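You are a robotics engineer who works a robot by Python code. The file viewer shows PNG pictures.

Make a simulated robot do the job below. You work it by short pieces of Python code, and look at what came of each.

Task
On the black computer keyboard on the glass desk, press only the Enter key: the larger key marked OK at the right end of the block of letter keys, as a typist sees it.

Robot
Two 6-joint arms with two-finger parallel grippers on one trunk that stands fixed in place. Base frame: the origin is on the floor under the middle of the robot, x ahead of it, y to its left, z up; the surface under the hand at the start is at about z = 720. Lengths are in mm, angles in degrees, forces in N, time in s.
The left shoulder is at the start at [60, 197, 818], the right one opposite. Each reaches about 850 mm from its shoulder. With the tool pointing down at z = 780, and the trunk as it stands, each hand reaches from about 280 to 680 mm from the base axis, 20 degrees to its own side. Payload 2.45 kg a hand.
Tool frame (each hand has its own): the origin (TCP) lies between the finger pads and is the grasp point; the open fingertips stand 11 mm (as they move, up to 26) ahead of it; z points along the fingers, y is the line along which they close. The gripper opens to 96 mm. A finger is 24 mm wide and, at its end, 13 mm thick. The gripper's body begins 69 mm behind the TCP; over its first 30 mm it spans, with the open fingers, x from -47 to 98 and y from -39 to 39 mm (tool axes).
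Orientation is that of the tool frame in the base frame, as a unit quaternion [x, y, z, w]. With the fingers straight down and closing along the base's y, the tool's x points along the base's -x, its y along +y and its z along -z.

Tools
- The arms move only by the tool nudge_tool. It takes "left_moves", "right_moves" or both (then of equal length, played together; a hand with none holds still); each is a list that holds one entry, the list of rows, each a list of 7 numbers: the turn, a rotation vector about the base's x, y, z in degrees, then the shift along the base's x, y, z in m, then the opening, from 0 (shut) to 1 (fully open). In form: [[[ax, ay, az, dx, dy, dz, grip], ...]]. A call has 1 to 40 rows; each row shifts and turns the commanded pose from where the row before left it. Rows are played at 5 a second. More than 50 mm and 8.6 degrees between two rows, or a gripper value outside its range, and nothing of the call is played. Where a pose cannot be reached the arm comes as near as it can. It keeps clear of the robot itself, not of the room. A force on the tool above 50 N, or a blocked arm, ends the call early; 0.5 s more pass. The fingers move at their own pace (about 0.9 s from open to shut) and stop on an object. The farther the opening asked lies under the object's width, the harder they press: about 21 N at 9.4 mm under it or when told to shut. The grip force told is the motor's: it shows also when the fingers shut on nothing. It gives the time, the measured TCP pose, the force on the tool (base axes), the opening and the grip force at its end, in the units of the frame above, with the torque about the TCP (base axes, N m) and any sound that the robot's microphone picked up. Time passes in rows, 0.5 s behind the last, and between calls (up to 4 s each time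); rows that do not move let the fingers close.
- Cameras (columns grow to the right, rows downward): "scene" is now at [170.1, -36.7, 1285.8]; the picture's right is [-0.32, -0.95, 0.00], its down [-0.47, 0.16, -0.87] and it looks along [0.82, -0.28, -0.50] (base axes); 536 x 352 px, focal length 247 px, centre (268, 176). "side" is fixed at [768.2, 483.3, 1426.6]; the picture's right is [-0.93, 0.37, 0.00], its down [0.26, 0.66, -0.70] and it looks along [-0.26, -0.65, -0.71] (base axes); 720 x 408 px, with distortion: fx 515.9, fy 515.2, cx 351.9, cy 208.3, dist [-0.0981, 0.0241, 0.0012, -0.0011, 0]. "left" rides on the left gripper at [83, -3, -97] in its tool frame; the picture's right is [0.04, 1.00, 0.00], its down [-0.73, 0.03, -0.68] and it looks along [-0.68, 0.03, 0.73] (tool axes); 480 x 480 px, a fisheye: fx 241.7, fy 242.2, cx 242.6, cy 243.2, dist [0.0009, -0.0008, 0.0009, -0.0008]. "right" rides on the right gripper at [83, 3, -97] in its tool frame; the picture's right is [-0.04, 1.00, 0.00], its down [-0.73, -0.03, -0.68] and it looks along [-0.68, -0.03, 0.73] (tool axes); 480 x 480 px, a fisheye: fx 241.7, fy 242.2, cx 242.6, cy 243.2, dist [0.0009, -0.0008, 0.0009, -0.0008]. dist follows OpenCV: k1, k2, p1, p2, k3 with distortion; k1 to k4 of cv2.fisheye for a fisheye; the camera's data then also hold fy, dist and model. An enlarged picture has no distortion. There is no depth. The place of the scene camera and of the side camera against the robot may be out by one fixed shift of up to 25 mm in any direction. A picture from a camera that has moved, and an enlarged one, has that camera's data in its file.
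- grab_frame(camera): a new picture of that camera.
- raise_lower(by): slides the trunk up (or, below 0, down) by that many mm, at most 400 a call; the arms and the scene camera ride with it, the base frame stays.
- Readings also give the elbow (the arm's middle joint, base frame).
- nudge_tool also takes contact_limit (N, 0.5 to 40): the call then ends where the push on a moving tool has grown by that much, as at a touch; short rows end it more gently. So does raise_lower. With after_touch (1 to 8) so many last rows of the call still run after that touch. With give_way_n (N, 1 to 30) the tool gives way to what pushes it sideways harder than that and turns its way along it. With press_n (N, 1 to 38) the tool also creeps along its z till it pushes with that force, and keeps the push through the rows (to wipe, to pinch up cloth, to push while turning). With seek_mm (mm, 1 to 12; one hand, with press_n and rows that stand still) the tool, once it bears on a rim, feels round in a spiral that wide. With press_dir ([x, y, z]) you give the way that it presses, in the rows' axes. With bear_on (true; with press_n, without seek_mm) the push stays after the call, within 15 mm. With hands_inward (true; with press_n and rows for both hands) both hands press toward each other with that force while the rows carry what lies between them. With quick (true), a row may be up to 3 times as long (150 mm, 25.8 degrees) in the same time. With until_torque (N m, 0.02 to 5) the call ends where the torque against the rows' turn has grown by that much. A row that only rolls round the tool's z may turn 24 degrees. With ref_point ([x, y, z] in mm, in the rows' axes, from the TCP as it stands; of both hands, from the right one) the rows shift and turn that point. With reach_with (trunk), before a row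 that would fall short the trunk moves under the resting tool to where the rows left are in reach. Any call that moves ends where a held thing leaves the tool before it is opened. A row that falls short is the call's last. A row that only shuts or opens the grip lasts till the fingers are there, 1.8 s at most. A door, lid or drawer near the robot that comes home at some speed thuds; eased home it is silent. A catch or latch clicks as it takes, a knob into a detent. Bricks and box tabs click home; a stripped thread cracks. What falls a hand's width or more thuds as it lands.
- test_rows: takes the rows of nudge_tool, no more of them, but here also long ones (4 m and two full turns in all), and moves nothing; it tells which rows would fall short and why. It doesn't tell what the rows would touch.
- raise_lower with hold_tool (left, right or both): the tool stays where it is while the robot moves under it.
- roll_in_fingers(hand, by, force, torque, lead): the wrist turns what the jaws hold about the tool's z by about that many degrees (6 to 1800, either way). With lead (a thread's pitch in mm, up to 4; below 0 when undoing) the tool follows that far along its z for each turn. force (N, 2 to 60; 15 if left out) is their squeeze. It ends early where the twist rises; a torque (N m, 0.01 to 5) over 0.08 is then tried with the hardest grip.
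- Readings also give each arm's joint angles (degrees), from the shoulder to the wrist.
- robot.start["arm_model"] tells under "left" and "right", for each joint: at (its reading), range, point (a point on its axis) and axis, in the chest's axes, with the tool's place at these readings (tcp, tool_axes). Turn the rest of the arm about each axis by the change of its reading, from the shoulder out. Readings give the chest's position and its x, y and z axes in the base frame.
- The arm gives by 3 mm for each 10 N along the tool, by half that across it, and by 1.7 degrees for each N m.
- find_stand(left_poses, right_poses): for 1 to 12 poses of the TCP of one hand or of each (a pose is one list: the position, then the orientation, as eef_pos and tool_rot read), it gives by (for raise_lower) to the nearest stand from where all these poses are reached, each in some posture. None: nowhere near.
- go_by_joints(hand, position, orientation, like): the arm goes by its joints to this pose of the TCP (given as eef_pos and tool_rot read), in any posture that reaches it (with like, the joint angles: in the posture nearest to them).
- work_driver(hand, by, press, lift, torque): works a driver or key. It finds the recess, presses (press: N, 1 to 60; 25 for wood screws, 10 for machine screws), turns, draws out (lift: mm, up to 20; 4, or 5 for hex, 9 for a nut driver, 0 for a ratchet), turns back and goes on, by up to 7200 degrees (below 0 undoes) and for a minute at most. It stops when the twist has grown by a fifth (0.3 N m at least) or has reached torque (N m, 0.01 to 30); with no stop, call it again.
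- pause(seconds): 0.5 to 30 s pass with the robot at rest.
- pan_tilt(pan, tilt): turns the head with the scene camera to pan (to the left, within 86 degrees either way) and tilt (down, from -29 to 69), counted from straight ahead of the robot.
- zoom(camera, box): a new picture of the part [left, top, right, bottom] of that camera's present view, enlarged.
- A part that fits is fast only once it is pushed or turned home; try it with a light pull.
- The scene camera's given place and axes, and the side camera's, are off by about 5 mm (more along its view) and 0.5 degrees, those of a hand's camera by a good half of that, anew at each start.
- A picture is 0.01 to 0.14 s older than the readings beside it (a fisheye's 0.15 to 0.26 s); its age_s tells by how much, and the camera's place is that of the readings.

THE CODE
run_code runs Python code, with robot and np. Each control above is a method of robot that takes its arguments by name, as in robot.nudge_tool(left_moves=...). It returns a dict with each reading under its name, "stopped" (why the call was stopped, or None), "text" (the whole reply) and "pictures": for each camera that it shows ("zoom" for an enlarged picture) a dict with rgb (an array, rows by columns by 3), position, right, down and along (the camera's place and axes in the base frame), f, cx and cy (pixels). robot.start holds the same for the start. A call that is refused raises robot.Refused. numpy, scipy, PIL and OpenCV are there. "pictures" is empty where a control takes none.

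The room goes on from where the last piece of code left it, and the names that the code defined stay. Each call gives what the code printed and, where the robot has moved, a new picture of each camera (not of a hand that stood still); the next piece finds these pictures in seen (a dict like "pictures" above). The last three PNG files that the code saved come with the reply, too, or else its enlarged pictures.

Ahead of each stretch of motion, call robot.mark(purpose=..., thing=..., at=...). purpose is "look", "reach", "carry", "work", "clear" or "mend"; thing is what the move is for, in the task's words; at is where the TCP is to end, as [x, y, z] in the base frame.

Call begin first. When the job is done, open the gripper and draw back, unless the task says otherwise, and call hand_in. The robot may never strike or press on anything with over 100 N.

Request:
begin()

```text
The code runs in /workdir/runs/start0.
time: 0.0
left_eef_pos: [494.2, 277.7, 924.0]
left_tool_rot: [0.001, 1.0, -0.002, 0.001]
left_contact_force: [0.6, -0.3, 0.2]
left_wrist_torque: [0.0, -0.02, 0.01]
left_width: 96.0
left_grip_force: 0.1
left_joint angles: [-4.8, 20.3, 0.0, 69.5, -19.9, 91.7, 4.4]
left_elbow: [208.2, 291.4, 1105.7]
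right_eef_pos: [523.5, -188.3, 1001.4]
right_tool_rot: [0.001, 1.0, 0.001, 0.001]
right_contact_force: [-0.3, -0.6, 0.2]
right_wrist_torque: [-0.01, 0.02, 0.03]
right_width: 95.9
right_grip_force: 0.0
right_joint angles: [-17.6, 37.3, 0.0, 31.9, -21.2, 115.3, 9.2]
right_elbow: [280.5, -216.0, 1071.4]
trunk travel left (down, up): [-293.0, 297.0]
chest position: [0.2, 0.2, 817.9]
chest axes: [[1.0, -0.0004, -0.0007], [0.0004, 1.0, 0.0], [0.0007, 0.0, 1.0]]
head pan, tilt: [-18.6, 29.9]
at 0 s; pictures: scene, right, left, side
```

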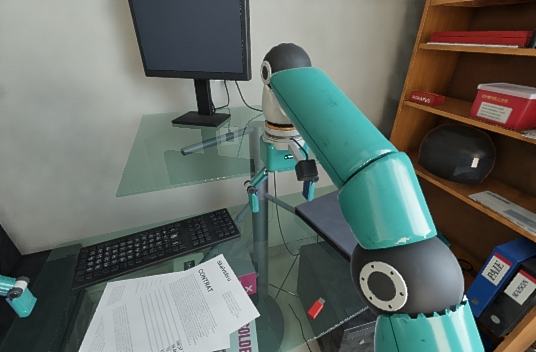

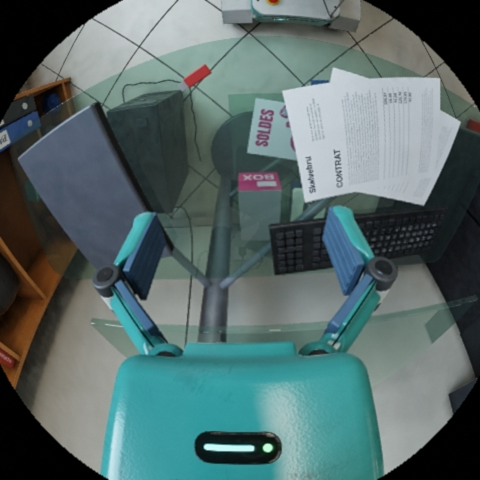

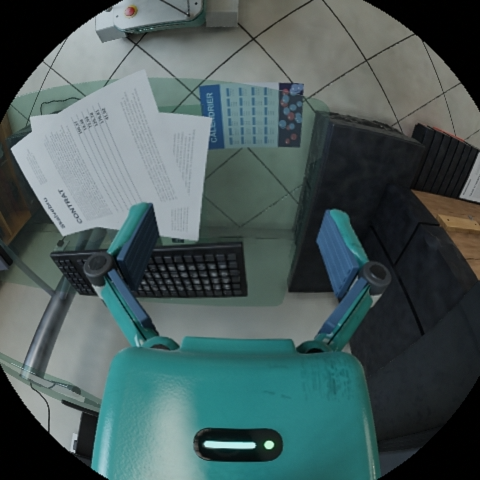

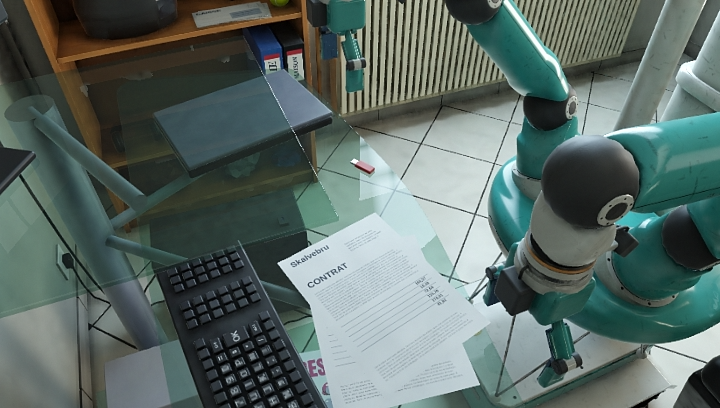

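```python
from PIL import Image
print(robot.start.keys())
z1=robot.zoom(camera="side",box=[170,280,290,400])
z2=robot.zoom(camera="scene",box=[140,200,240,270])
z3=robot.zoom(camera="right",box=[330,190,430,290])
for i,z in enumerate([z1,z2,z3]):
    p=z['pictures']['zoom']
    print({k:v for k,v in p.items() if k!='rgb'},p['rgb'].shape)
    Image.fromarray(p['rgb']).save(f'z{i}.png')
```

```text
dict_keys(['stopped', 'text', 'time', 'left_eef_pos', 'left_tool_rot', 'left_contact_force', 'left_wrist_torque', 'left_width', 'left_grip_force', 'left_joint angles', 'left_elbow', 'right_eef_pos', 'right_tool_rot', 'right_contact_force', 'right_wrist_torque', 'right_width', 'right_grip_force', 'right_joint angles', 'right_elbow', 'trunk travel left (down, up)', 'chest position', 'chest axes', 'head pan, tilt', 'pictures', 'arm_model'])
{'position': array([ 768.2,  483.3, 1426.6]), 'right': array([-0.9297,  0.3683,  0.    ]), 'down': array([ 0.2619,  0.6612, -0.703 ]), 'along': array([-0.2589, -0.6536, -0.7111]), 'f': 1706.6, 'cx': 770.3, 'cy': -238.3, 'age_s': 0.028} (411, 720, 3)
{'position': array([ 170.1,  -36.7, 1285.8]), 'right': array([-3.191e-01, -9.477e-01,  2.000e-04]), 'down': array([-0.4731,  0.1591, -0.8665]), 'along': array([ 0.8212, -0.2767, -0.4991]), 'f': 1243.5, 'cx': 660.2, 'cy': -120.7, 'age_s': 0.038} (352, 536, 3)
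{'position': array([ 442.9, -187.2, 1097.6]), 'right': array([ 4.040e-02,  9.992e-01, -8.000e-04]), 'down': array([ 0.7318, -0.029 ,  0.6809]), 'along': array([ 0.6803, -0.028 , -0.7324]), 'f': 769.8, 'cx': -291.2, 'cy': 253.4, 'age_s': 0.218} (480, 480, 3)
at 0 s; pictures: z0.png, z1.png, z2.png
```

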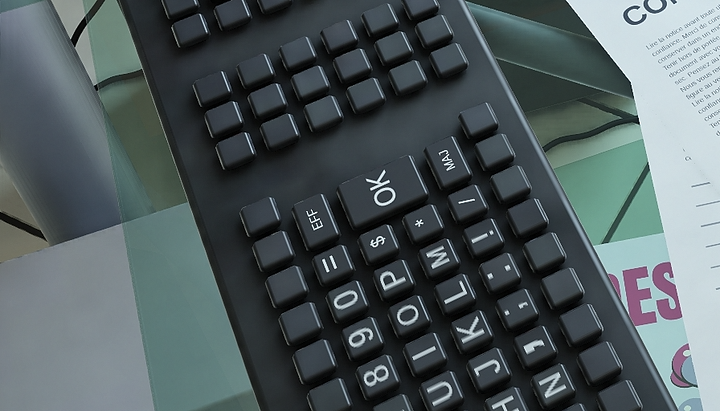

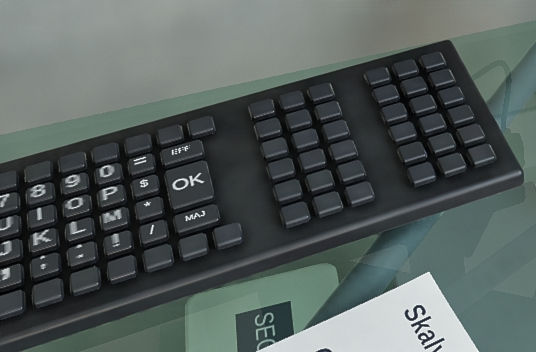

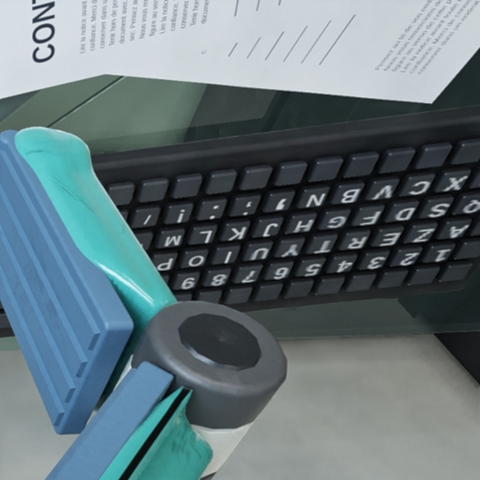

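```python
def ray(p,u,v):
    d=p['along']+p['right']*(u-p['cx'])/p['f']+p['down']*(v-p['cy'])/p['f']
    return np.array(p['position'],float),d/np.linalg.norm(d)
def tri(rs):
    A=np.zeros((3,3));b=np.zeros(3)
    for o,d in rs:
        M=np.eye(3)-np.outer(d,d);A+=M;b+=M@o
    x=np.linalg.solve(A,b)
    return x,[float(np.linalg.norm(np.cross(x-o,d))) for o,d in rs]
def proj(p,x):
    q=np.array(x)-p['position']
    return np.array([p['cx']+p['f']*(q@p['right'])/(q@p['along']),p['cy']+p['f']*(q@p['down'])/(q@p['along'])])
def onz(p,u,v,z):
    o,d=ray(p,u,v);return o+d*(z-o[2])/d[2]
ps=z1['pictures']['zoom'];pc=z2['pictures']['zoom'];pr=z3['pictures']['zoom']
print(tri([ray(ps,381,187),ray(pc,188,181)]))
z4=robot.zoom(camera="left",box=[85,220,185,320]);pl=z4['pictures']['zoom']
Image.fromarray(pl['rgb']).resize((960,960),Image.LANCZOS).save('z0.png')
Image.fromarray(pr['rgb']).resize((960,960),Image.LANCZOS).save('z1.png')
z5=robot.zoom(camera="scene",box=[60,90,310,310]);pw=z5['pictures']['zoom']
Image.fromarray(pw['rgb']).resize((1072,704),Image.LANCZOS).save('z2.png')
```

```text
(array([782.03052944,  53.31790613, 761.28278904]), [0.03108931960972348, 0.031089319609740627])
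at 0 s; pictures: z0.png, z1.png, z2.png
```

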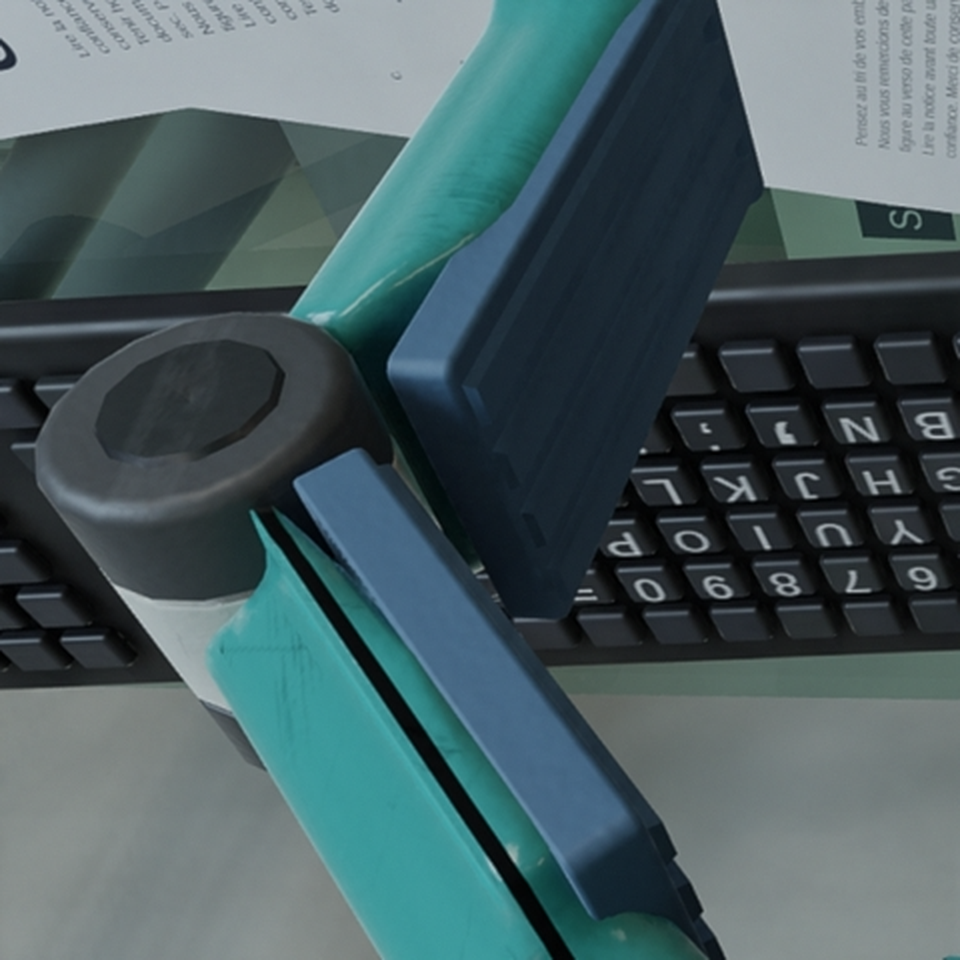

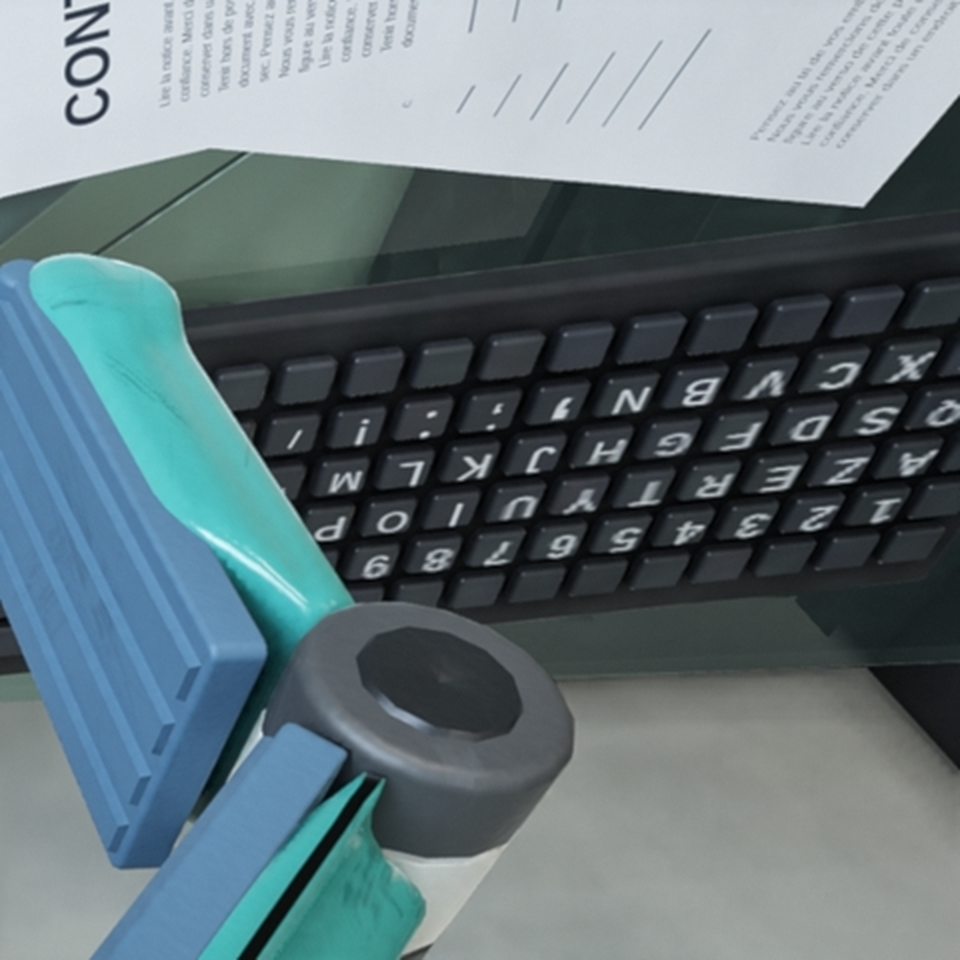

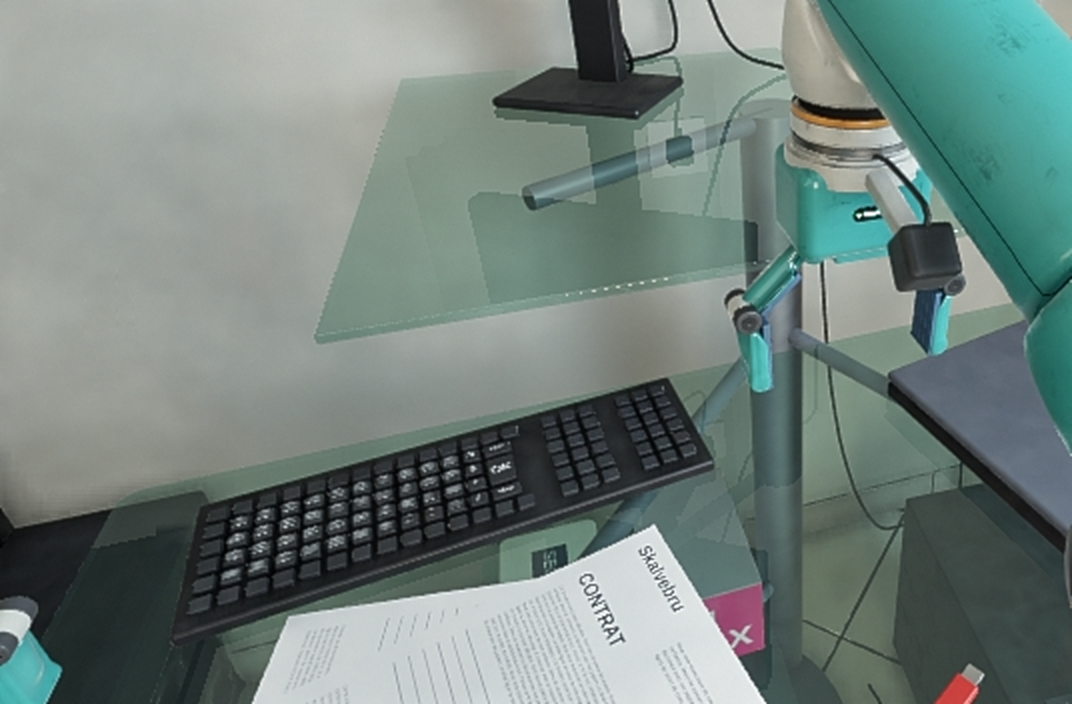

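```python
# letter keys: side zoom, scene zoom, left zoom(x2), right zoom(x2)
L={'O':((411,322),(75,209),(689,541),(392,520)),
   'K':((468,332),(42,238),(734,489),(474,467)),
   '9':((360,338),(73,180),(717,587),(375,566)),
   '8':((374,376),(39,189),(783,584),(436,559)),
   'N':((550,384),None,(858,428),(627,401)),
   'U':((440,397),(5,226),(834,534),(517,506))}
for k,(a,b,c,d) in L.items():
    h=tri([ray(pl,c[0]/2,c[1]/2),ray(pr,d[0]/2,d[1]/2)])
    s=tri([ray(ps,*a),ray(pc,*b)]) if b else None
    print(k,np.round(h[0],1),np.round(h[1],1),None if s is None else (np.round(s[0],1),np.round(s[1],1)))
z6=robot.zoom(camera="side",box=[0,20,440,400]);p6=z6['pictures']['zoom']
Image.fromarray(p6['rgb']).resize((1440,822),Image.LANCZOS).save('z0.png')
print(p6['rgb'].shape)
z7=robot.zoom(camera="right",box=[280,200,480,400]);p7=z7['pictures']['zoom']
Image.fromarray(p7['rgb']).resize((960,960),Image.LANCZOS).save('z1.png')
z8=robot.zoom(camera="left",box=[0,230,200,430]);p8=z8['pictures']['zoom']
Image.fromarray(p8['rgb']).resize((960,960),Image.LANCZOS).save('z2.png')
print(robot.start['arm_model'])
```

```text
O [788.4 106.4 743.1] [1.3 1.3] (array([784.6, 117.1, 756.1]), array([0.2, 0.2]))
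K [766.6 122.7 743. ] [1.4 1.4] (array([763.4, 132.2, 759. ]), array([0.2, 0.2]))
9 [809.2 109.  742.8] [1.4 1.4] (array([805.6, 118.6, 760.3]), array([0.2, 0.2]))
8 [806.6 127.4 743. ] [1.3 1.3] (array([803.7, 137. , 760.6]), array([0.1, 0.1]))
N [742.9 157.8 741.8] [1.5 1.5] None
U [785.3 144.5 741.8] [1.1 1.1] (array([781.1, 153.8, 757.7]), array([0.3, 0.3]))
(411, 720, 3)
{'left': {'at': [-4.8, 20.27, 0.0, 69.54, -19.91, 91.69, 4.4], 'range': [[-129.0, 129.0], [-84.0, 118.0], [0.0, 0.0], [2.0, 147.0], [-164.0, 164.0], [-115.0, 115.0], [-172.0, 172.0]], 'point': [[59.6, 143.0, -147.0], [59.5, 197.2, 1.5], [94.1, 226.8, 91.1], [208.0, 288.9, 289.4], [298.8, 294.0, 325.7], [492.1, 279.0, 332.0], [492.3, 278.9, 262.0]], 'axis': [[-0.0006, 0.3429, 0.9394], [0.0839, 0.9361, -0.3416], [0.0, 0.0, 0.0], [0.0839, 0.9361, -0.3416], [-0.9965, 0.0775, -0.0325], [0.0775, 0.997, -0.0014], [-0.0029, 0.0017, 1.0]], 'slides': [False, False, False, False, False, False, False], 'tcp': [492.7, 278.6, 110.4], 'tool_axes': [[-1.0, 0.0008, -0.0029], [0.0008, 1.0, -0.0017], [0.0029, -0.0017, -1.0]]}, 'right': {'at': [-17.6, 37.29, 0.0, 31.91, -21.23, 115.28, 9.2], 'range': [[-129.0, 129.0], [-84.0, 118.0], [0.0, 0.0], [2.0, 147.0], [-164.0, 164.0], [-115.0, 115.0], [-172.0, 172.0]], 'point': [[59.6, -143.0, -147.0], [59.5, -197.2, 1.5], [117.4, -207.3, 82.9], [279.6, -215.5, 255.6], [348.8, -217.4, 324.8], [521.6, -189.5, 408.4], [521.9, -189.5, 338.4]], 'axis': [[0.0006, 0.3429, -0.9394], [-0.3026, 0.8954, 0.3267], [0.0, 0.0, 0.0], [-0.3026, 0.8954, 0.3267], [0.8908, 0.1437, 0.4311], [-0.1593, 0.9872, -0.0001], [0.0045, 0.0006, -1.0]], 'slides': [False, False, False, False, False, False, False], 'tcp': [522.6, -189.4, 186.8], 'tool_axes': [[-1.0, 0.0006, -0.0045], [0.0006, 1.0, 0.0006], [0.0045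, 0.0006, -1.0]]}}
at 0 s; pictures: z0.png, z1.png, z2.png
```

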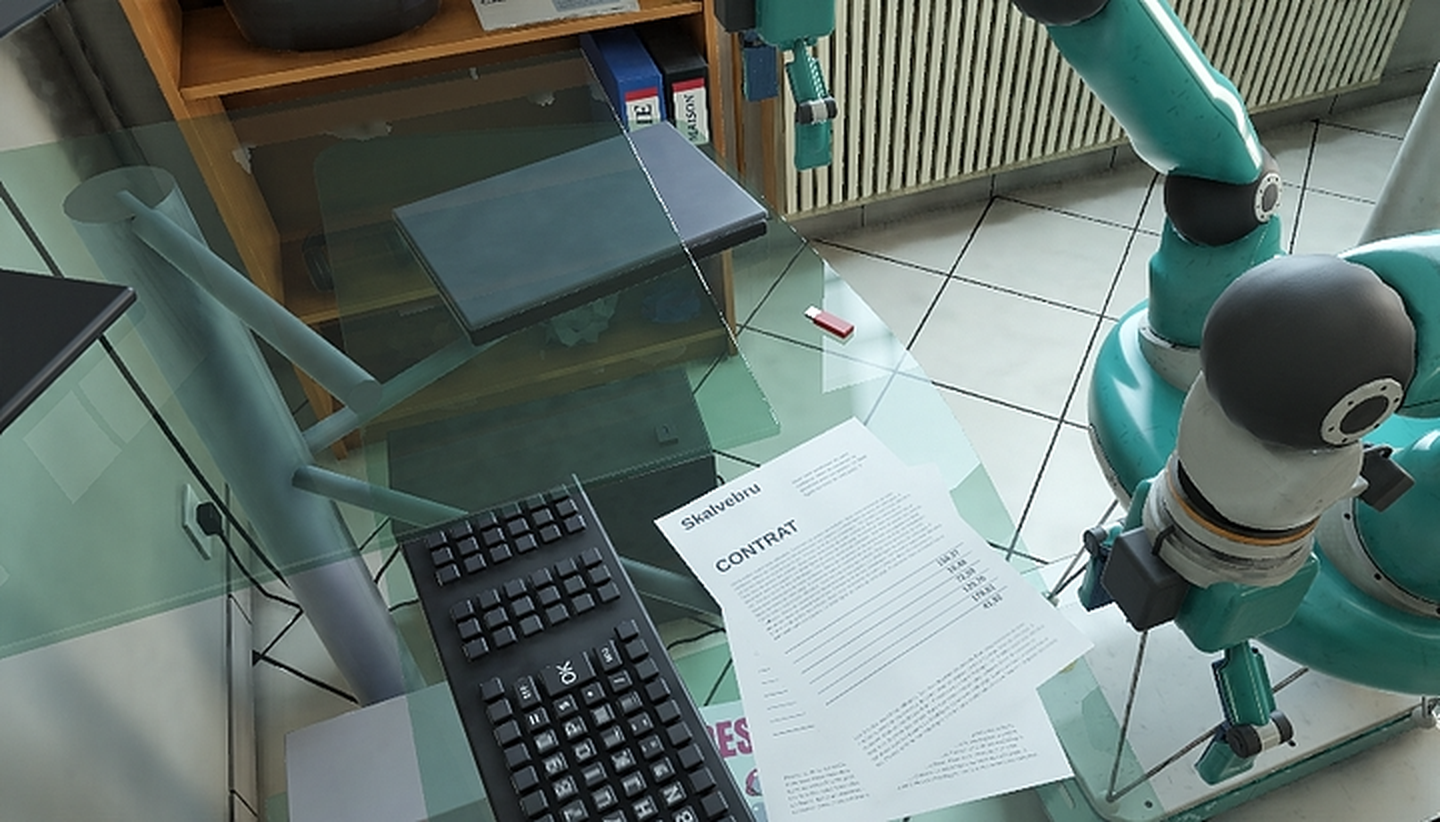

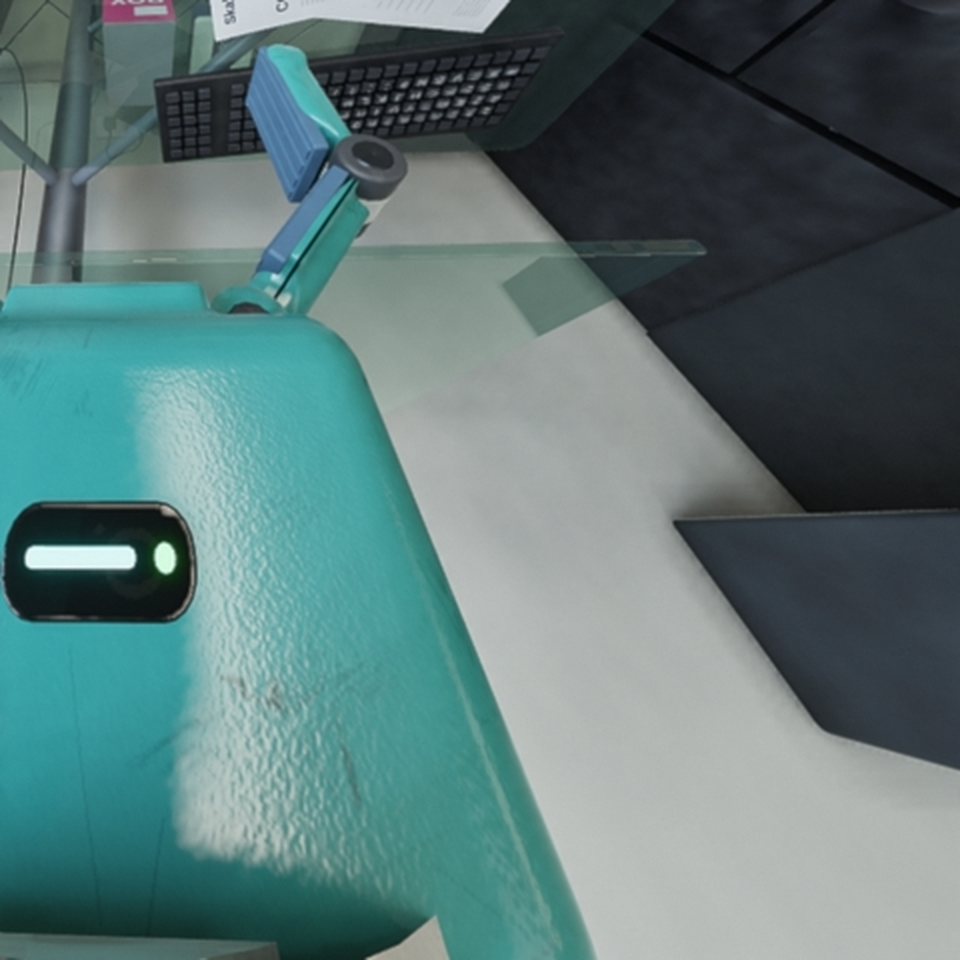

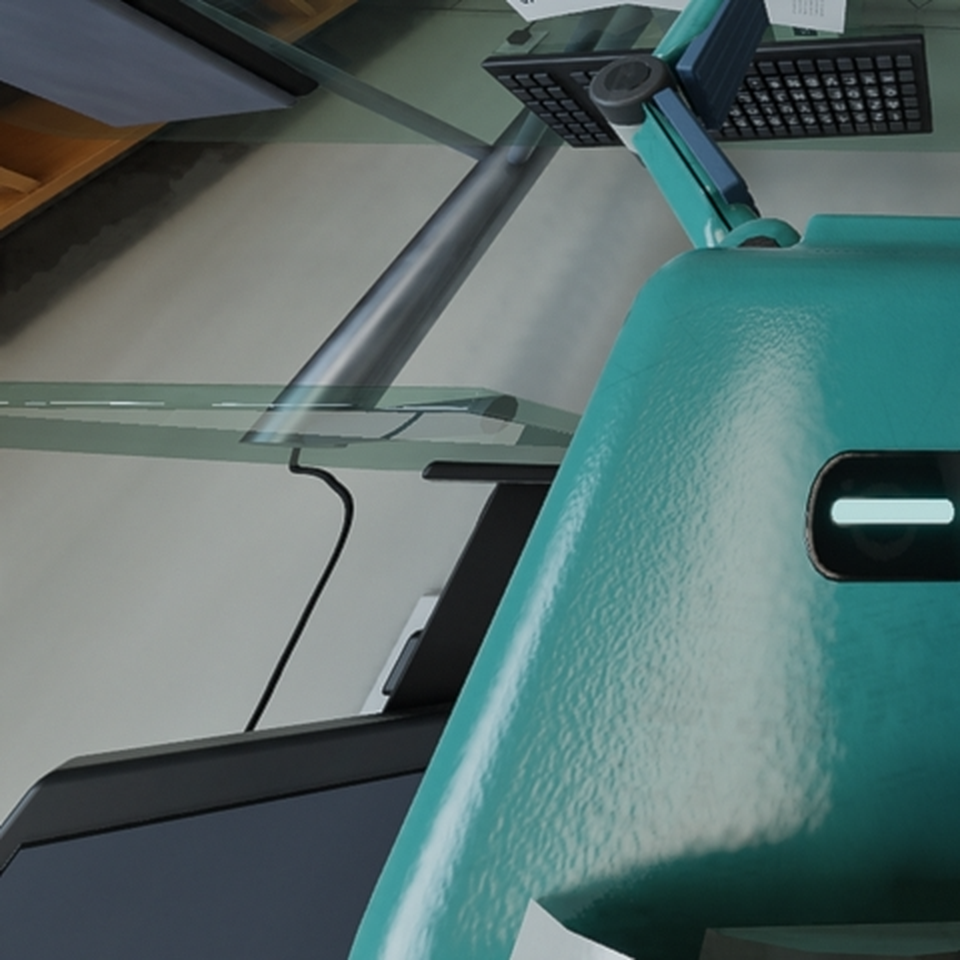

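```python
off=np.array([3.5,-9.7,-16])
c,e=tri([ray(p6,779/2,430/2),ray(pw,317/2,339/2)]);print('shelf corner',c+off,e)
o,d=ray(p7,703/2,250/2)
o1,d1=ray(p6,779/2,430/2);o2,d2=ray(pw,317/2,339/2)
print(tri([(o,d),(o1+off,d1),(o2+off,d2)]))
for uv in [(584,52),(0,660)]:
    print(onz(p6,uv[0]/2,uv[1]/2,c[2])+off)
for uv in [(402,80),(760,268)]:
    print(onz(pw,uv[0]/2,uv[1]/2,c[2])+off)
za=robot.zoom(camera="side",box=[205,317,265,357]);pa=za['pictures']['zoom']
zb=robot.zoom(camera="scene",box=[155,220,195,250]);pb=zb['pictures']['zoom']
Image.fromarray(pa['rgb']).resize((1440,822),Image.LANCZOS).save('z0.png')
Image.fromarray(pb['rgb']).resize((1072,704),Image.LANCZOS).save('z1.png')
print(pa['rgb'].shape,pa['f'],pb['f'])
import os;os.remove('z2.png')
```

```text
shelf corner [641.37382431 104.42135548 998.14300207] [0.520106957530872, 0.5201069575307132]
(array([641.9426544 , 104.42893693, 998.54902708]), [1.0820710918172862, 0.2758894041372617, 1.0861423325287007])
[ 640.28073522 -357.89884993  998.14300207]
[1013.03774139  108.32931475  998.14300207]
[1219.40819795  108.30730548  998.14300207]
[ 639.39382335 -172.67120775  998.14300207]
(411, 720, 3) 5120.0 2901.6
at 0 s; pictures: z0.png, z1.png
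```

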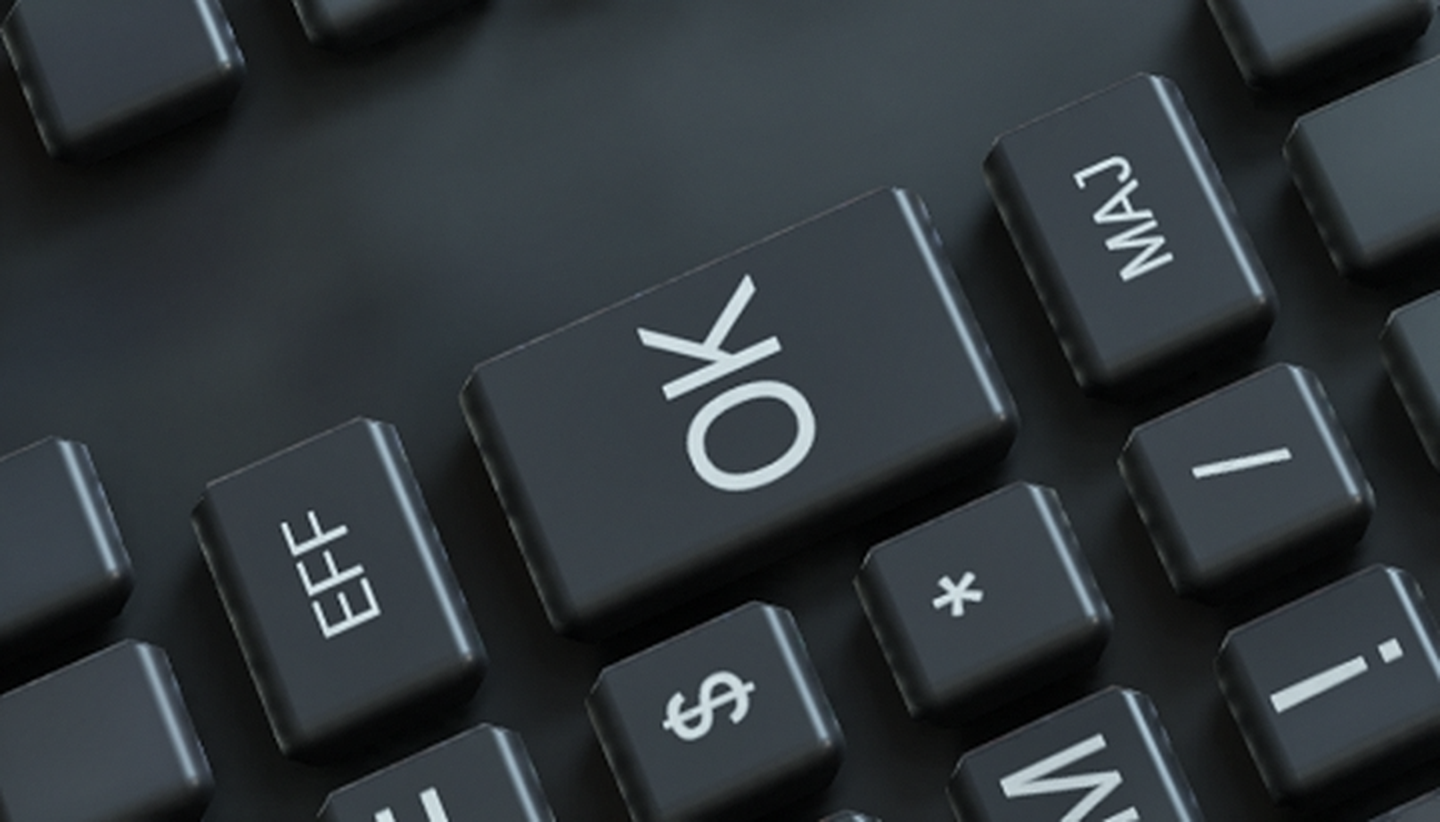

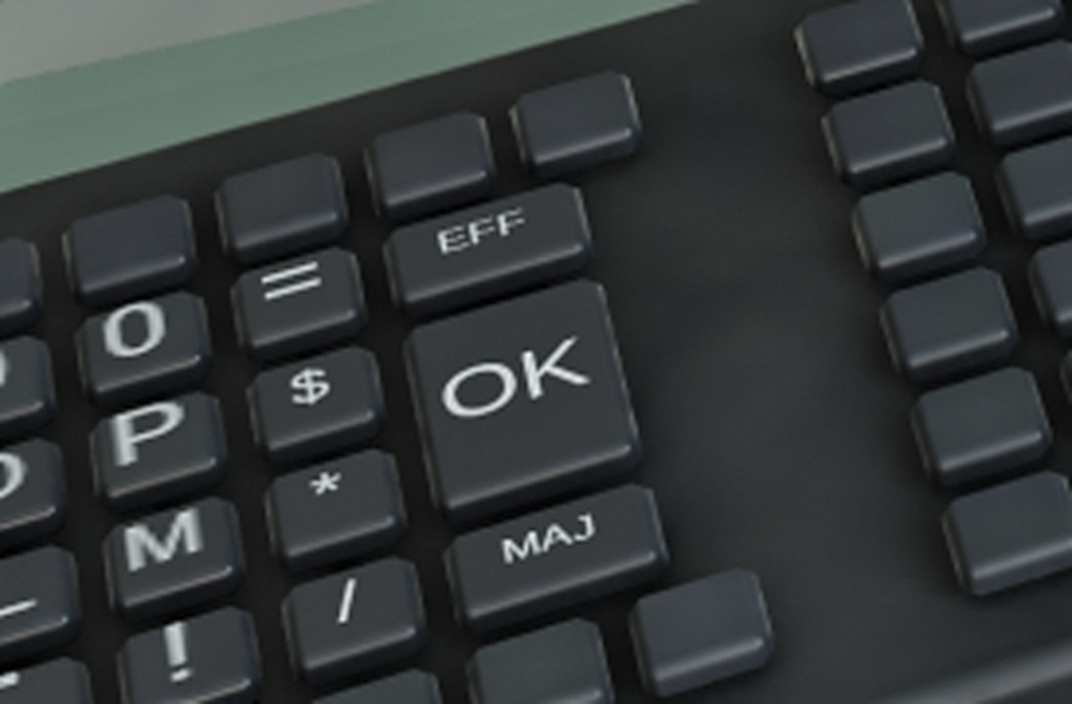

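```python
from scipy.spatial.transform import Rotation as R
from scipy.optimize import least_squares
from PIL import ImageDraw
zk=759
for n,uv in dict(farR=(470,372),nearR=(902,186),nearL=(1003,417),farL=(565,610),eff=(380,424),maj=(995,140),dol=(765,602),star=(868,552),nav=(225,66),okc=(730,388)).items():
    print(n,np.round(onz(pa,uv[0]/2,uv[1]/2,zk)+off,1))
# paper corner -> desk height
print('paper',tri([ray(p6,655/2,521/2),ray(pw,653/2,525/2)])[0]+off)
print('paper hand cams',tri([ray(pl,190/2,107/2),ray(pr,210/2,148/2)]))
print('kb corner',tri([ray(p6,575/2,474/2),ray(pw,712/2,462/2)])[0]+off)
AM=robot.start['arm_model']['left'];ch=np.array(robot.start['chest position'])
def fk(q):
    T=np.eye(4);pts=[]
    for i in range(7):
        a=np.array(AM['axis'][i]);p=np.array(AM['point'][i])
        pts.append((T@np.r_[p,1])[:3]+ch)
        if np.linalg.norm(a)>0:
            r=R.from_rotvec(a/np.linalg.norm(a)*np.radians(q[i]-AM['at'][i])).as_matrix()
            M=np.eye(4);M[:3,:3]=r;M[:3,3]=p-r@p;T=T@M
    return np.array(pts),(T@np.r_[AM['tcp'],1])[:3]+ch,T[:3,:3]@np.array(AM['tool_axes']).T
z9=robot.zoom(camera="side",box=[440,110,720,400]);p9=z9['pictures']['zoom']
im=Image.fromarray(p9['rgb']).resize((1440,822),Image.LANCZOS);D=ImageDraw.Draw(im)
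P0=np.array(robot.start['left_eef_pos']);R0=R.from_quat(robot.start['left_tool_rot'])
W=P0+R0.apply([0,0,-221.6])
v=W-off-p9['position'];v/=np.linalg.norm(v);e1=np.cross(v,[0,0,1]);e1/=np.linalg.norm(e1);e2=np.cross(v,e1)
for r,c in [(40,'red'),(55,'yellow')]:
    D.line([tuple(2*proj(p9,W-off+r*(np.cos(t)*e1+np.sin(t)*e2))) for t in np.linspace(0,6.3,60)],fill=c)
for t in [[0,0,0],[83,-3,-97],[114,0,-99],[0,48,11],[0,-48,11],[-70,0,-120],[0,0,-221.6]]:
    u=2*proj(p9,P0+R0.apply(t)-off);D.ellipse([u[0]-3,u[1]-3,u[0]+3,u[1]+3],fill='red');D.text(tuple(u+5),str(t),fill='orange')
im.save('z0.png');os.remove('z1.png')
```

```text
farR [803.2  34.6 743. ]
nearR [770.1  30.8 743. ]
nearL [767.6  52.7 743. ]
farL [800.8  56.4 743. ]
eff [810.2  36.4 743. ]
maj [762.7  29.5 743. ]
dol [787.2  61.1 743. ]
star [779.4  59.9 743. ]
nav [815.1   1.8 743. ]
okc [785.7  42.9 743. ]
paper [687.34630467 -80.29334386 727.09681432]
paper hand cams (array([663.98721055,  19.50197706, 722.21551108]), [2.010585213852024, 2.010585213852172])
kb corner [ 737.61250485 -145.94083131  737.23809539]
at 0 s; pictures: z0.png
```

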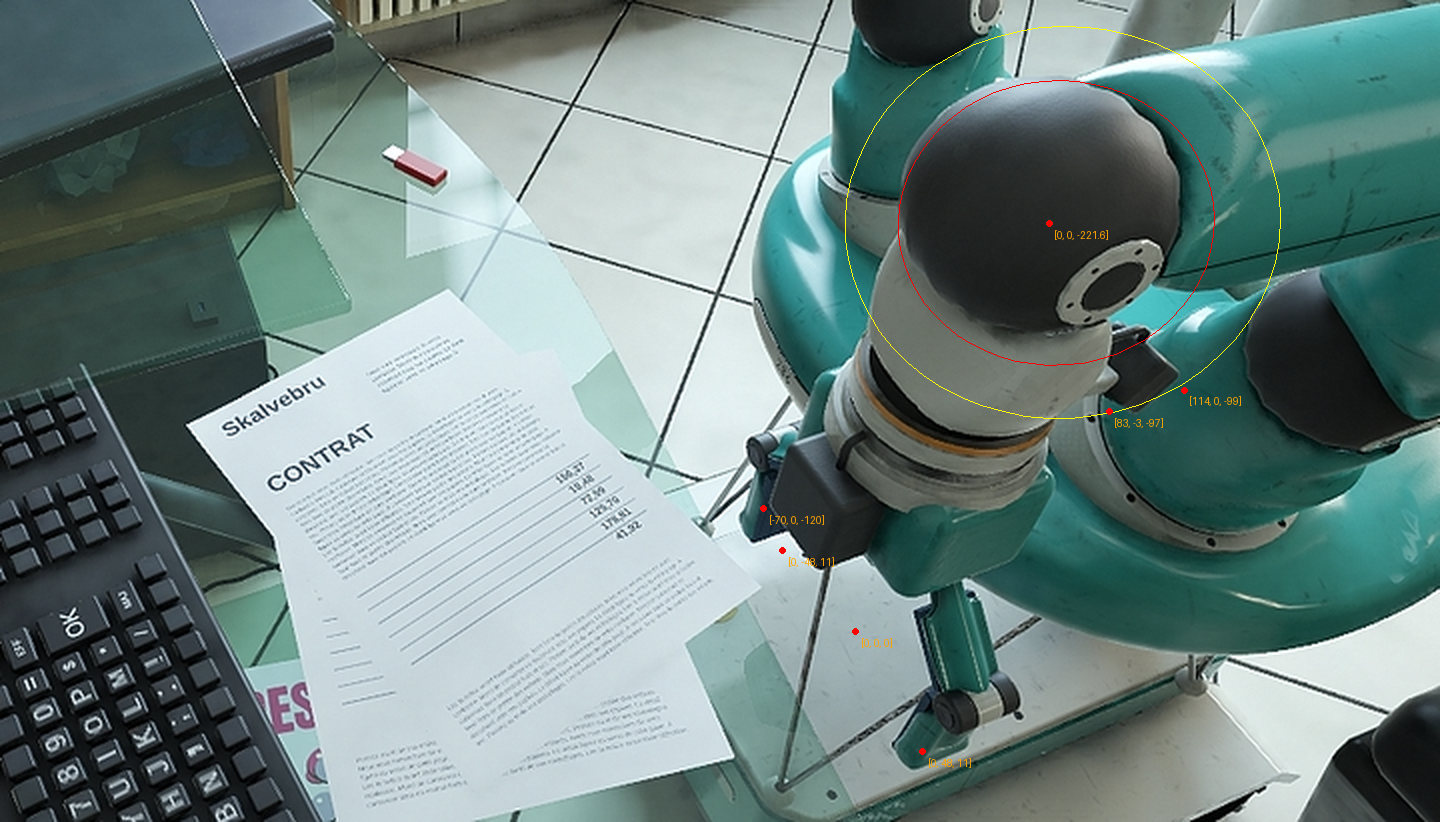

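```python
th=48
Rg=R.from_euler('y',-th,degrees=True)*R.from_quat([0,1,0,0])
print(Rg.as_matrix().T)
Pg=np.array([752,40,795.])
def shelf_d(x):
    lo=np.array([640,-360,988]);hi=np.array([1220,108,1003])
    return np.linalg.norm(np.maximum(0,np.maximum(lo-x,x-hi)))
N=15
rv=(Rg*R0.inv()).as_rotvec()
C=np.array([620,90,815.])
rows=[];pp=P0;rp=R0;q=np.array(AM['at'],float)
for i in range(1,N+1):
    t=i/N;s=t*t*(3-2*t)
    p=(1-s)**2*P0+2*s*(1-s)*C+s*s*Pg
    r=R.from_rotvec(rv*(1-(1-s)**1.6))*R0
    rows.append([*np.degrees((r*rp.inv()).as_rotvec()),*((p-pp)/1000),max(0,1-i/7)])
    def res(x):
        qq=np.r_[x[:2],0,x[2:]];_,tp,Rt=fk(qq)
        return np.r_[tp-p,200*(R.from_matrix(Rt)*r.inv()).as_rotvec()]
    so=least_squares(res,np.delete(q,2));q=np.r_[so.x[:2],0,so.x[2:]];pts,_,_=fk(q)
    fa=min(shelf_d(pts[5]*(1-a)+pts[4]*a) for a in np.linspace(0,1,10))
    print(np.round(p),round(np.linalg.norm(p-pp)),round(np.linalg.norm(rows[-1][:3]),1),'wrist',round(shelf_d(p+r.apply([0,0,-221.6]))-40),'fore',round(fa-45),'box',round(shelf_d(p+r.apply([-85,0,-150]))),'camz',round((p+r.apply([114,0,-99]))[2]),np.round(q),np.round(pts[3]))
    pp=p;rp=r
rows=[[float(v) for v in r] for r in rows]
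print(robot.test_rows(left_moves=[rows+[[0,0,0,.028,0,-.015,0],[0,0,0,0,0,-.022,0]]])['text'])
```

```text
[[-0.66913061  0.         -0.74314483]
 [ 0.          1.          0.        ]
 [ 0.74314483  0.         -0.66913061]]
[497. 273. 921.] 6 1.0 wrist 222 fore 217 box 189 camz 1018 [ -5.  20.   0.  71. -20.  89.   5.] [ 208.  288. 1108.]
[506. 260. 914.] 18 2.7 wrist 210 fore 205 box 176 camz 1005 [ -6.  20.   0.  74. -20.  85.   7.] [ 207.  285. 1109.]
[520. 240. 902.] 27 4.0 wrist 193 fore 188 box 156 camz 985 [ -8.  20.   0.  78. -21.  78.  11.] [ 206.  281. 1111.]
[539. 216. 888.] 33 5.0 wrist 172 fore 167 box 130 camz 960 [-10.  21.   0.  82. -23.  69.  15.] [ 208.  275. 1112.]
[560. 190. 873.] 37 5.5 wrist 149 fore 144 box 102 camz 931 [-13.  22.   0.  85. -26.  61.  20.] [ 214.  266. 1110.]
[584. 163. 858.] 39 5.7 wrist 127 fore 122 box 73 camz 902 [-15.  25.   0.  88. -31.  52.  26.] [ 225.  256. 1107.]
[609. 137. 844.] 39 5.5 wrist 108 fore 103 box 45 camz 874 [-17.  28.   0.  89. -37.  44.  34.] [ 240.  243. 1100.]
[634. 113. 831.] 37 5.0 wrist 92 fore 87 box 22 camz 848 [-18.  32.   0.  88. -45.  39.  42.] [ 257.  228. 1091.]
[660.  92. 820.] 35 4.3 wrist 80 fore 75 box 8 camz 825 [-19.  36.   0.  86. -53.  35.  50.] [ 274.  214. 1078.]
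[684.  75. 811.] 31 3.5 wrist 66 fore 61 box 9 camz 807 [-19.  41.   0.  82. -59.  33.  56.] [ 291.  200. 1064.]
[706.  62. 805.] 27 2.6 wrist 55 fore 50 box 17 camz 794 [-20.  45.   0.  78. -63.  32.  60.] [ 306.  187. 1049.]
[725.  52. 800.] 22 1.7 wrist 45 fore 40 box 23 camz 785 [-20.  49.   0.  73. -64.  31.  60.] [ 318.  177. 1035.]
[739.  45. 797.] 16 0.9 wrist 37 fore 32 box 27 camz 780 [-20.  52.   0.  69. -63.  32.  59.] [ 327.  168. 1022.]
[749.  41. 796.] 10 0.3 wrist 31 fore 26 box 29 camz 777 [-20.  54.   0.  65. -62.  32.  57.] [ 333.  163. 1013.]
[752.  40. 795.] 4 0.0 wrist 29 fore 24 box 29 camz 777 [-20.  54.   0.  64. -61.  32.  56.] [ 335.  161. 1010.]
every row is in reach
at 0 s; pictures: scene, side
```

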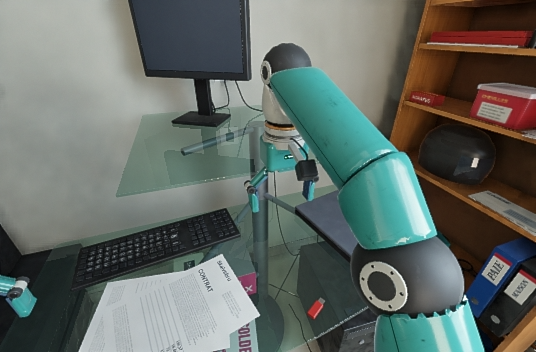

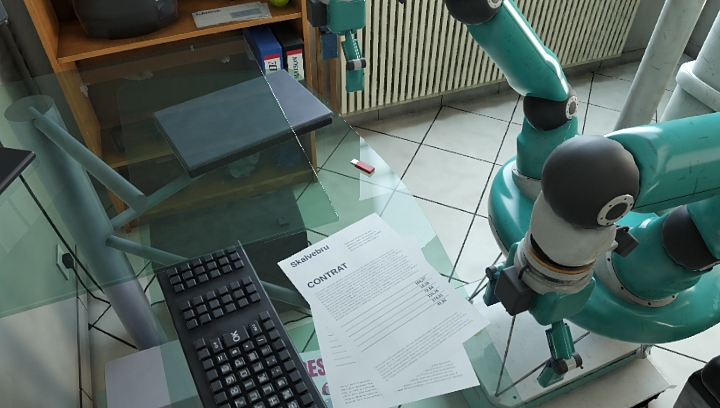

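```python
Pg=np.array([752,40,790.]);C=np.array([565,95,785.]);N=15
rows=[];pp=P0;rp=R0;q=np.array(AM['at'],float)
for i in range(1,N+1):
    t=i/N;s=t*t*(3-2*t)
    p=(1-s)**2*P0+2*s*(1-s)*C+s*s*Pg
    r=R.from_rotvec(rv*(1-(1-s)**1.6))*R0
    rows.append([*np.degrees((r*rp.inv()).as_rotvec()),*((p-pp)/1000),max(0,1-i/7)])
    so=least_squares(res,np.delete(q,2));q=np.r_[so.x[:2],0,so.x[2:]];pts,_,_=fk(q)
    fa=min(shelf_d(pts[5]*(1-a)+pts[4]*a) for a in np.linspace(0,1,10))
    print(np.round(p),round(np.linalg.norm(p-pp)),round(np.linalg.norm(rows[-1][:3]),1),'wrist',round(shelf_d(p+r.apply([0,0,-221.6]))-40),'fore',round(fa-45),'box',round(shelf_d(p+r.apply([-85,-15,-150]))),'camz',round((p+r.apply([114,0,-99]))[2]),'tipz',round((p+r.apply([12,0,26]))[2]),np.round(q))
    pp=p;rp=r
rows=[[float(v) for v in r] for r in rows]
print(robot.test_rows(left_moves=[rows])['text'])
```

```text
[496. 273. 920.] 6 1.0 wrist 222 fore 217 box 177 camz 1017 tipz 894 [ -5.  20.   0.  72. -20.  89.   5.]
[501. 260. 911.] 17 2.7 wrist 212 fore 207 box 164 camz 1002 tipz 884 [ -6.  19.   0.  76. -20.  84.   8.]
[510. 241. 897.] 25 4.0 wrist 197 fore 192 box 146 camz 979 tipz 869 [ -8.  18.   0.  82. -21.  76.  11.]
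[523. 218. 880.] 32 5.0 wrist 180 fore 175 box 124 camz 951 tipz 852 [-10.  18.   0.  88. -23.  67.  16.]
[539. 192. 862.] 36 5.5 wrist 163 fore 158 box 101 camz 920 tipz 833 [-13.  19.   0.  93. -27.  57.  22.]
[558. 165. 844.] 38 5.7 wrist 146 fore 141 box 79 camz 888 tipz 815 [-15.  21.   0.  96. -33.  48.  30.]
[581. 139. 828.] 38 5.5 wrist 132 fore 127 box 61 camz 858 tipz 800 [-17.  24.   0.  98. -41.  40.  39.]
[607. 115. 815.] 37 5.0 wrist 119 fore 114 box 48 camz 831 tipz 786 [-18.  29.   0.  97. -51.  35.  50.]
[635.  95. 804.] 36 4.3 wrist 105 fore 100 box 36 camz 810 tipz 777 [-19.  33.   0.  95. -60.  32.  59.]
[663.  77. 797.] 34 3.5 wrist 90 fore 85 box 28 camz 793 tipz 770 [-20.  38.   0.  90. -67.  30.  65.]
[690.  63. 793.] 31 2.6 wrist 74 fore 69 box 29 camz 782 tipz 766 [-20.  43.   0.  84. -69.  30.  67.]
[714.  53. 791.] 27 1.7 wrist 58 fore 53 box 33 camz 775 tipz 764 [-20.  47.   0.  78. -69.  30.  66.]
[734.  46. 790.] 21 0.9 wrist 45 fore 40 box 34 camz 772 tipz 763 [-20.  51.   0.  71. -66.  31.  62.]
[747.  41. 790.] 14 0.3 wrist 36 fore 31 box 35 camz 772 tipz 764 [-20.  54.   0.  66. -63.  31.  59.]
[752.  40. 790.] 5 0.0 wrist 32 fore 27 box 34 camz 772 tipz 764 [-20.  55.   0.  64. -62.  32.  57.]
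every row is in reach
at 0 s; pictures: scene, side
```

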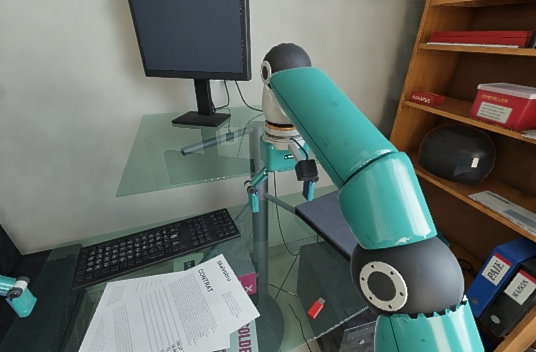

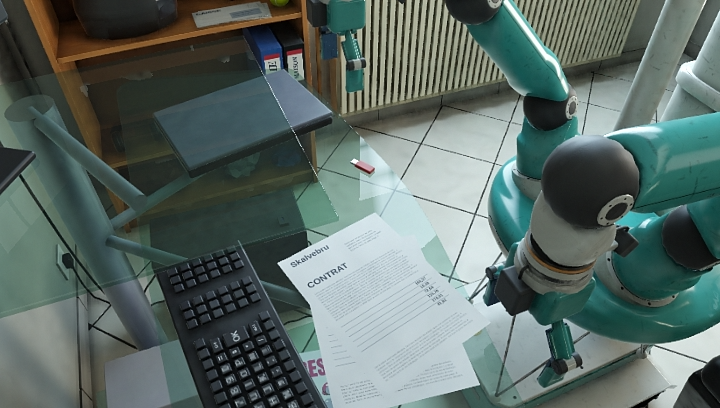

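```python
robot.mark(purpose="reach",thing="Enter key marked OK",at=Pg.tolist())
r1=robot.nudge_tool(left_moves=[rows]);print(r1['text'])
pa2=robot.zoom(camera="side",box=[200,290,310,360])['pictures']['zoom']
pl2=robot.zoom(camera="left",box=[180,160,290,270])['pictures']['zoom']
pc2=robot.zoom(camera="scene",box=[130,190,230,290])['pictures']['zoom']
for i,p in enumerate([pa2,pl2,pc2]):
    im=Image.fromarray(p['rgb']);im.resize((im.width*2,im.height*2),Image.LANCZOS).save(f'z{i}.png')
```

```text
time: 4.2
left_eef_pos: [751.1, 41.4, 792.4]
left_tool_rot: [-0.002, 0.913, 0.003, 0.407]
left_contact_force: [-0.7, 0.0, 0.7]
left_wrist_torque: [-0.02, -0.02, -0.03]
left_width: 0.0
left_grip_force: 16.0
left_joint angles: [-19.9, 53.8, 0.0, 64.8, -61.9, 32.4, 57.0]
left_elbow: [336.7, 163.7, 1012.3]
right_eef_pos: [523.6, -188.1, 1001.6]
right_tool_rot: [0.001, 1.0, 0.001, 0.0]
right_contact_force: [0.2, -0.2, 0.5]
right_wrist_torque: [0.01, 0.01, 0.0]
right_width: 95.9
right_grip_force: 0.1
right_joint angles: [-17.6, 37.4, 0.0, 31.7, -21.2, 115.4, 9.2]
right_elbow: [280.8, -215.6, 1073.5]
left joints allow a turn about the tool's z of: [230.0, -110.0]
trunk travel left (down, up): [-293.0, 297.0]
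chest position: [0.4, 0.2, 817.9]
chest axes: [[1.0, -0.0003, -0.0008], [0.0003, 1.0, 0.0], [0.0008, 0.0, 1.0]]
head pan, tilt: [-18.6, 29.9]
at 4 s; pictures: scene, left, side, z0.png, z1.png, z2.png
```

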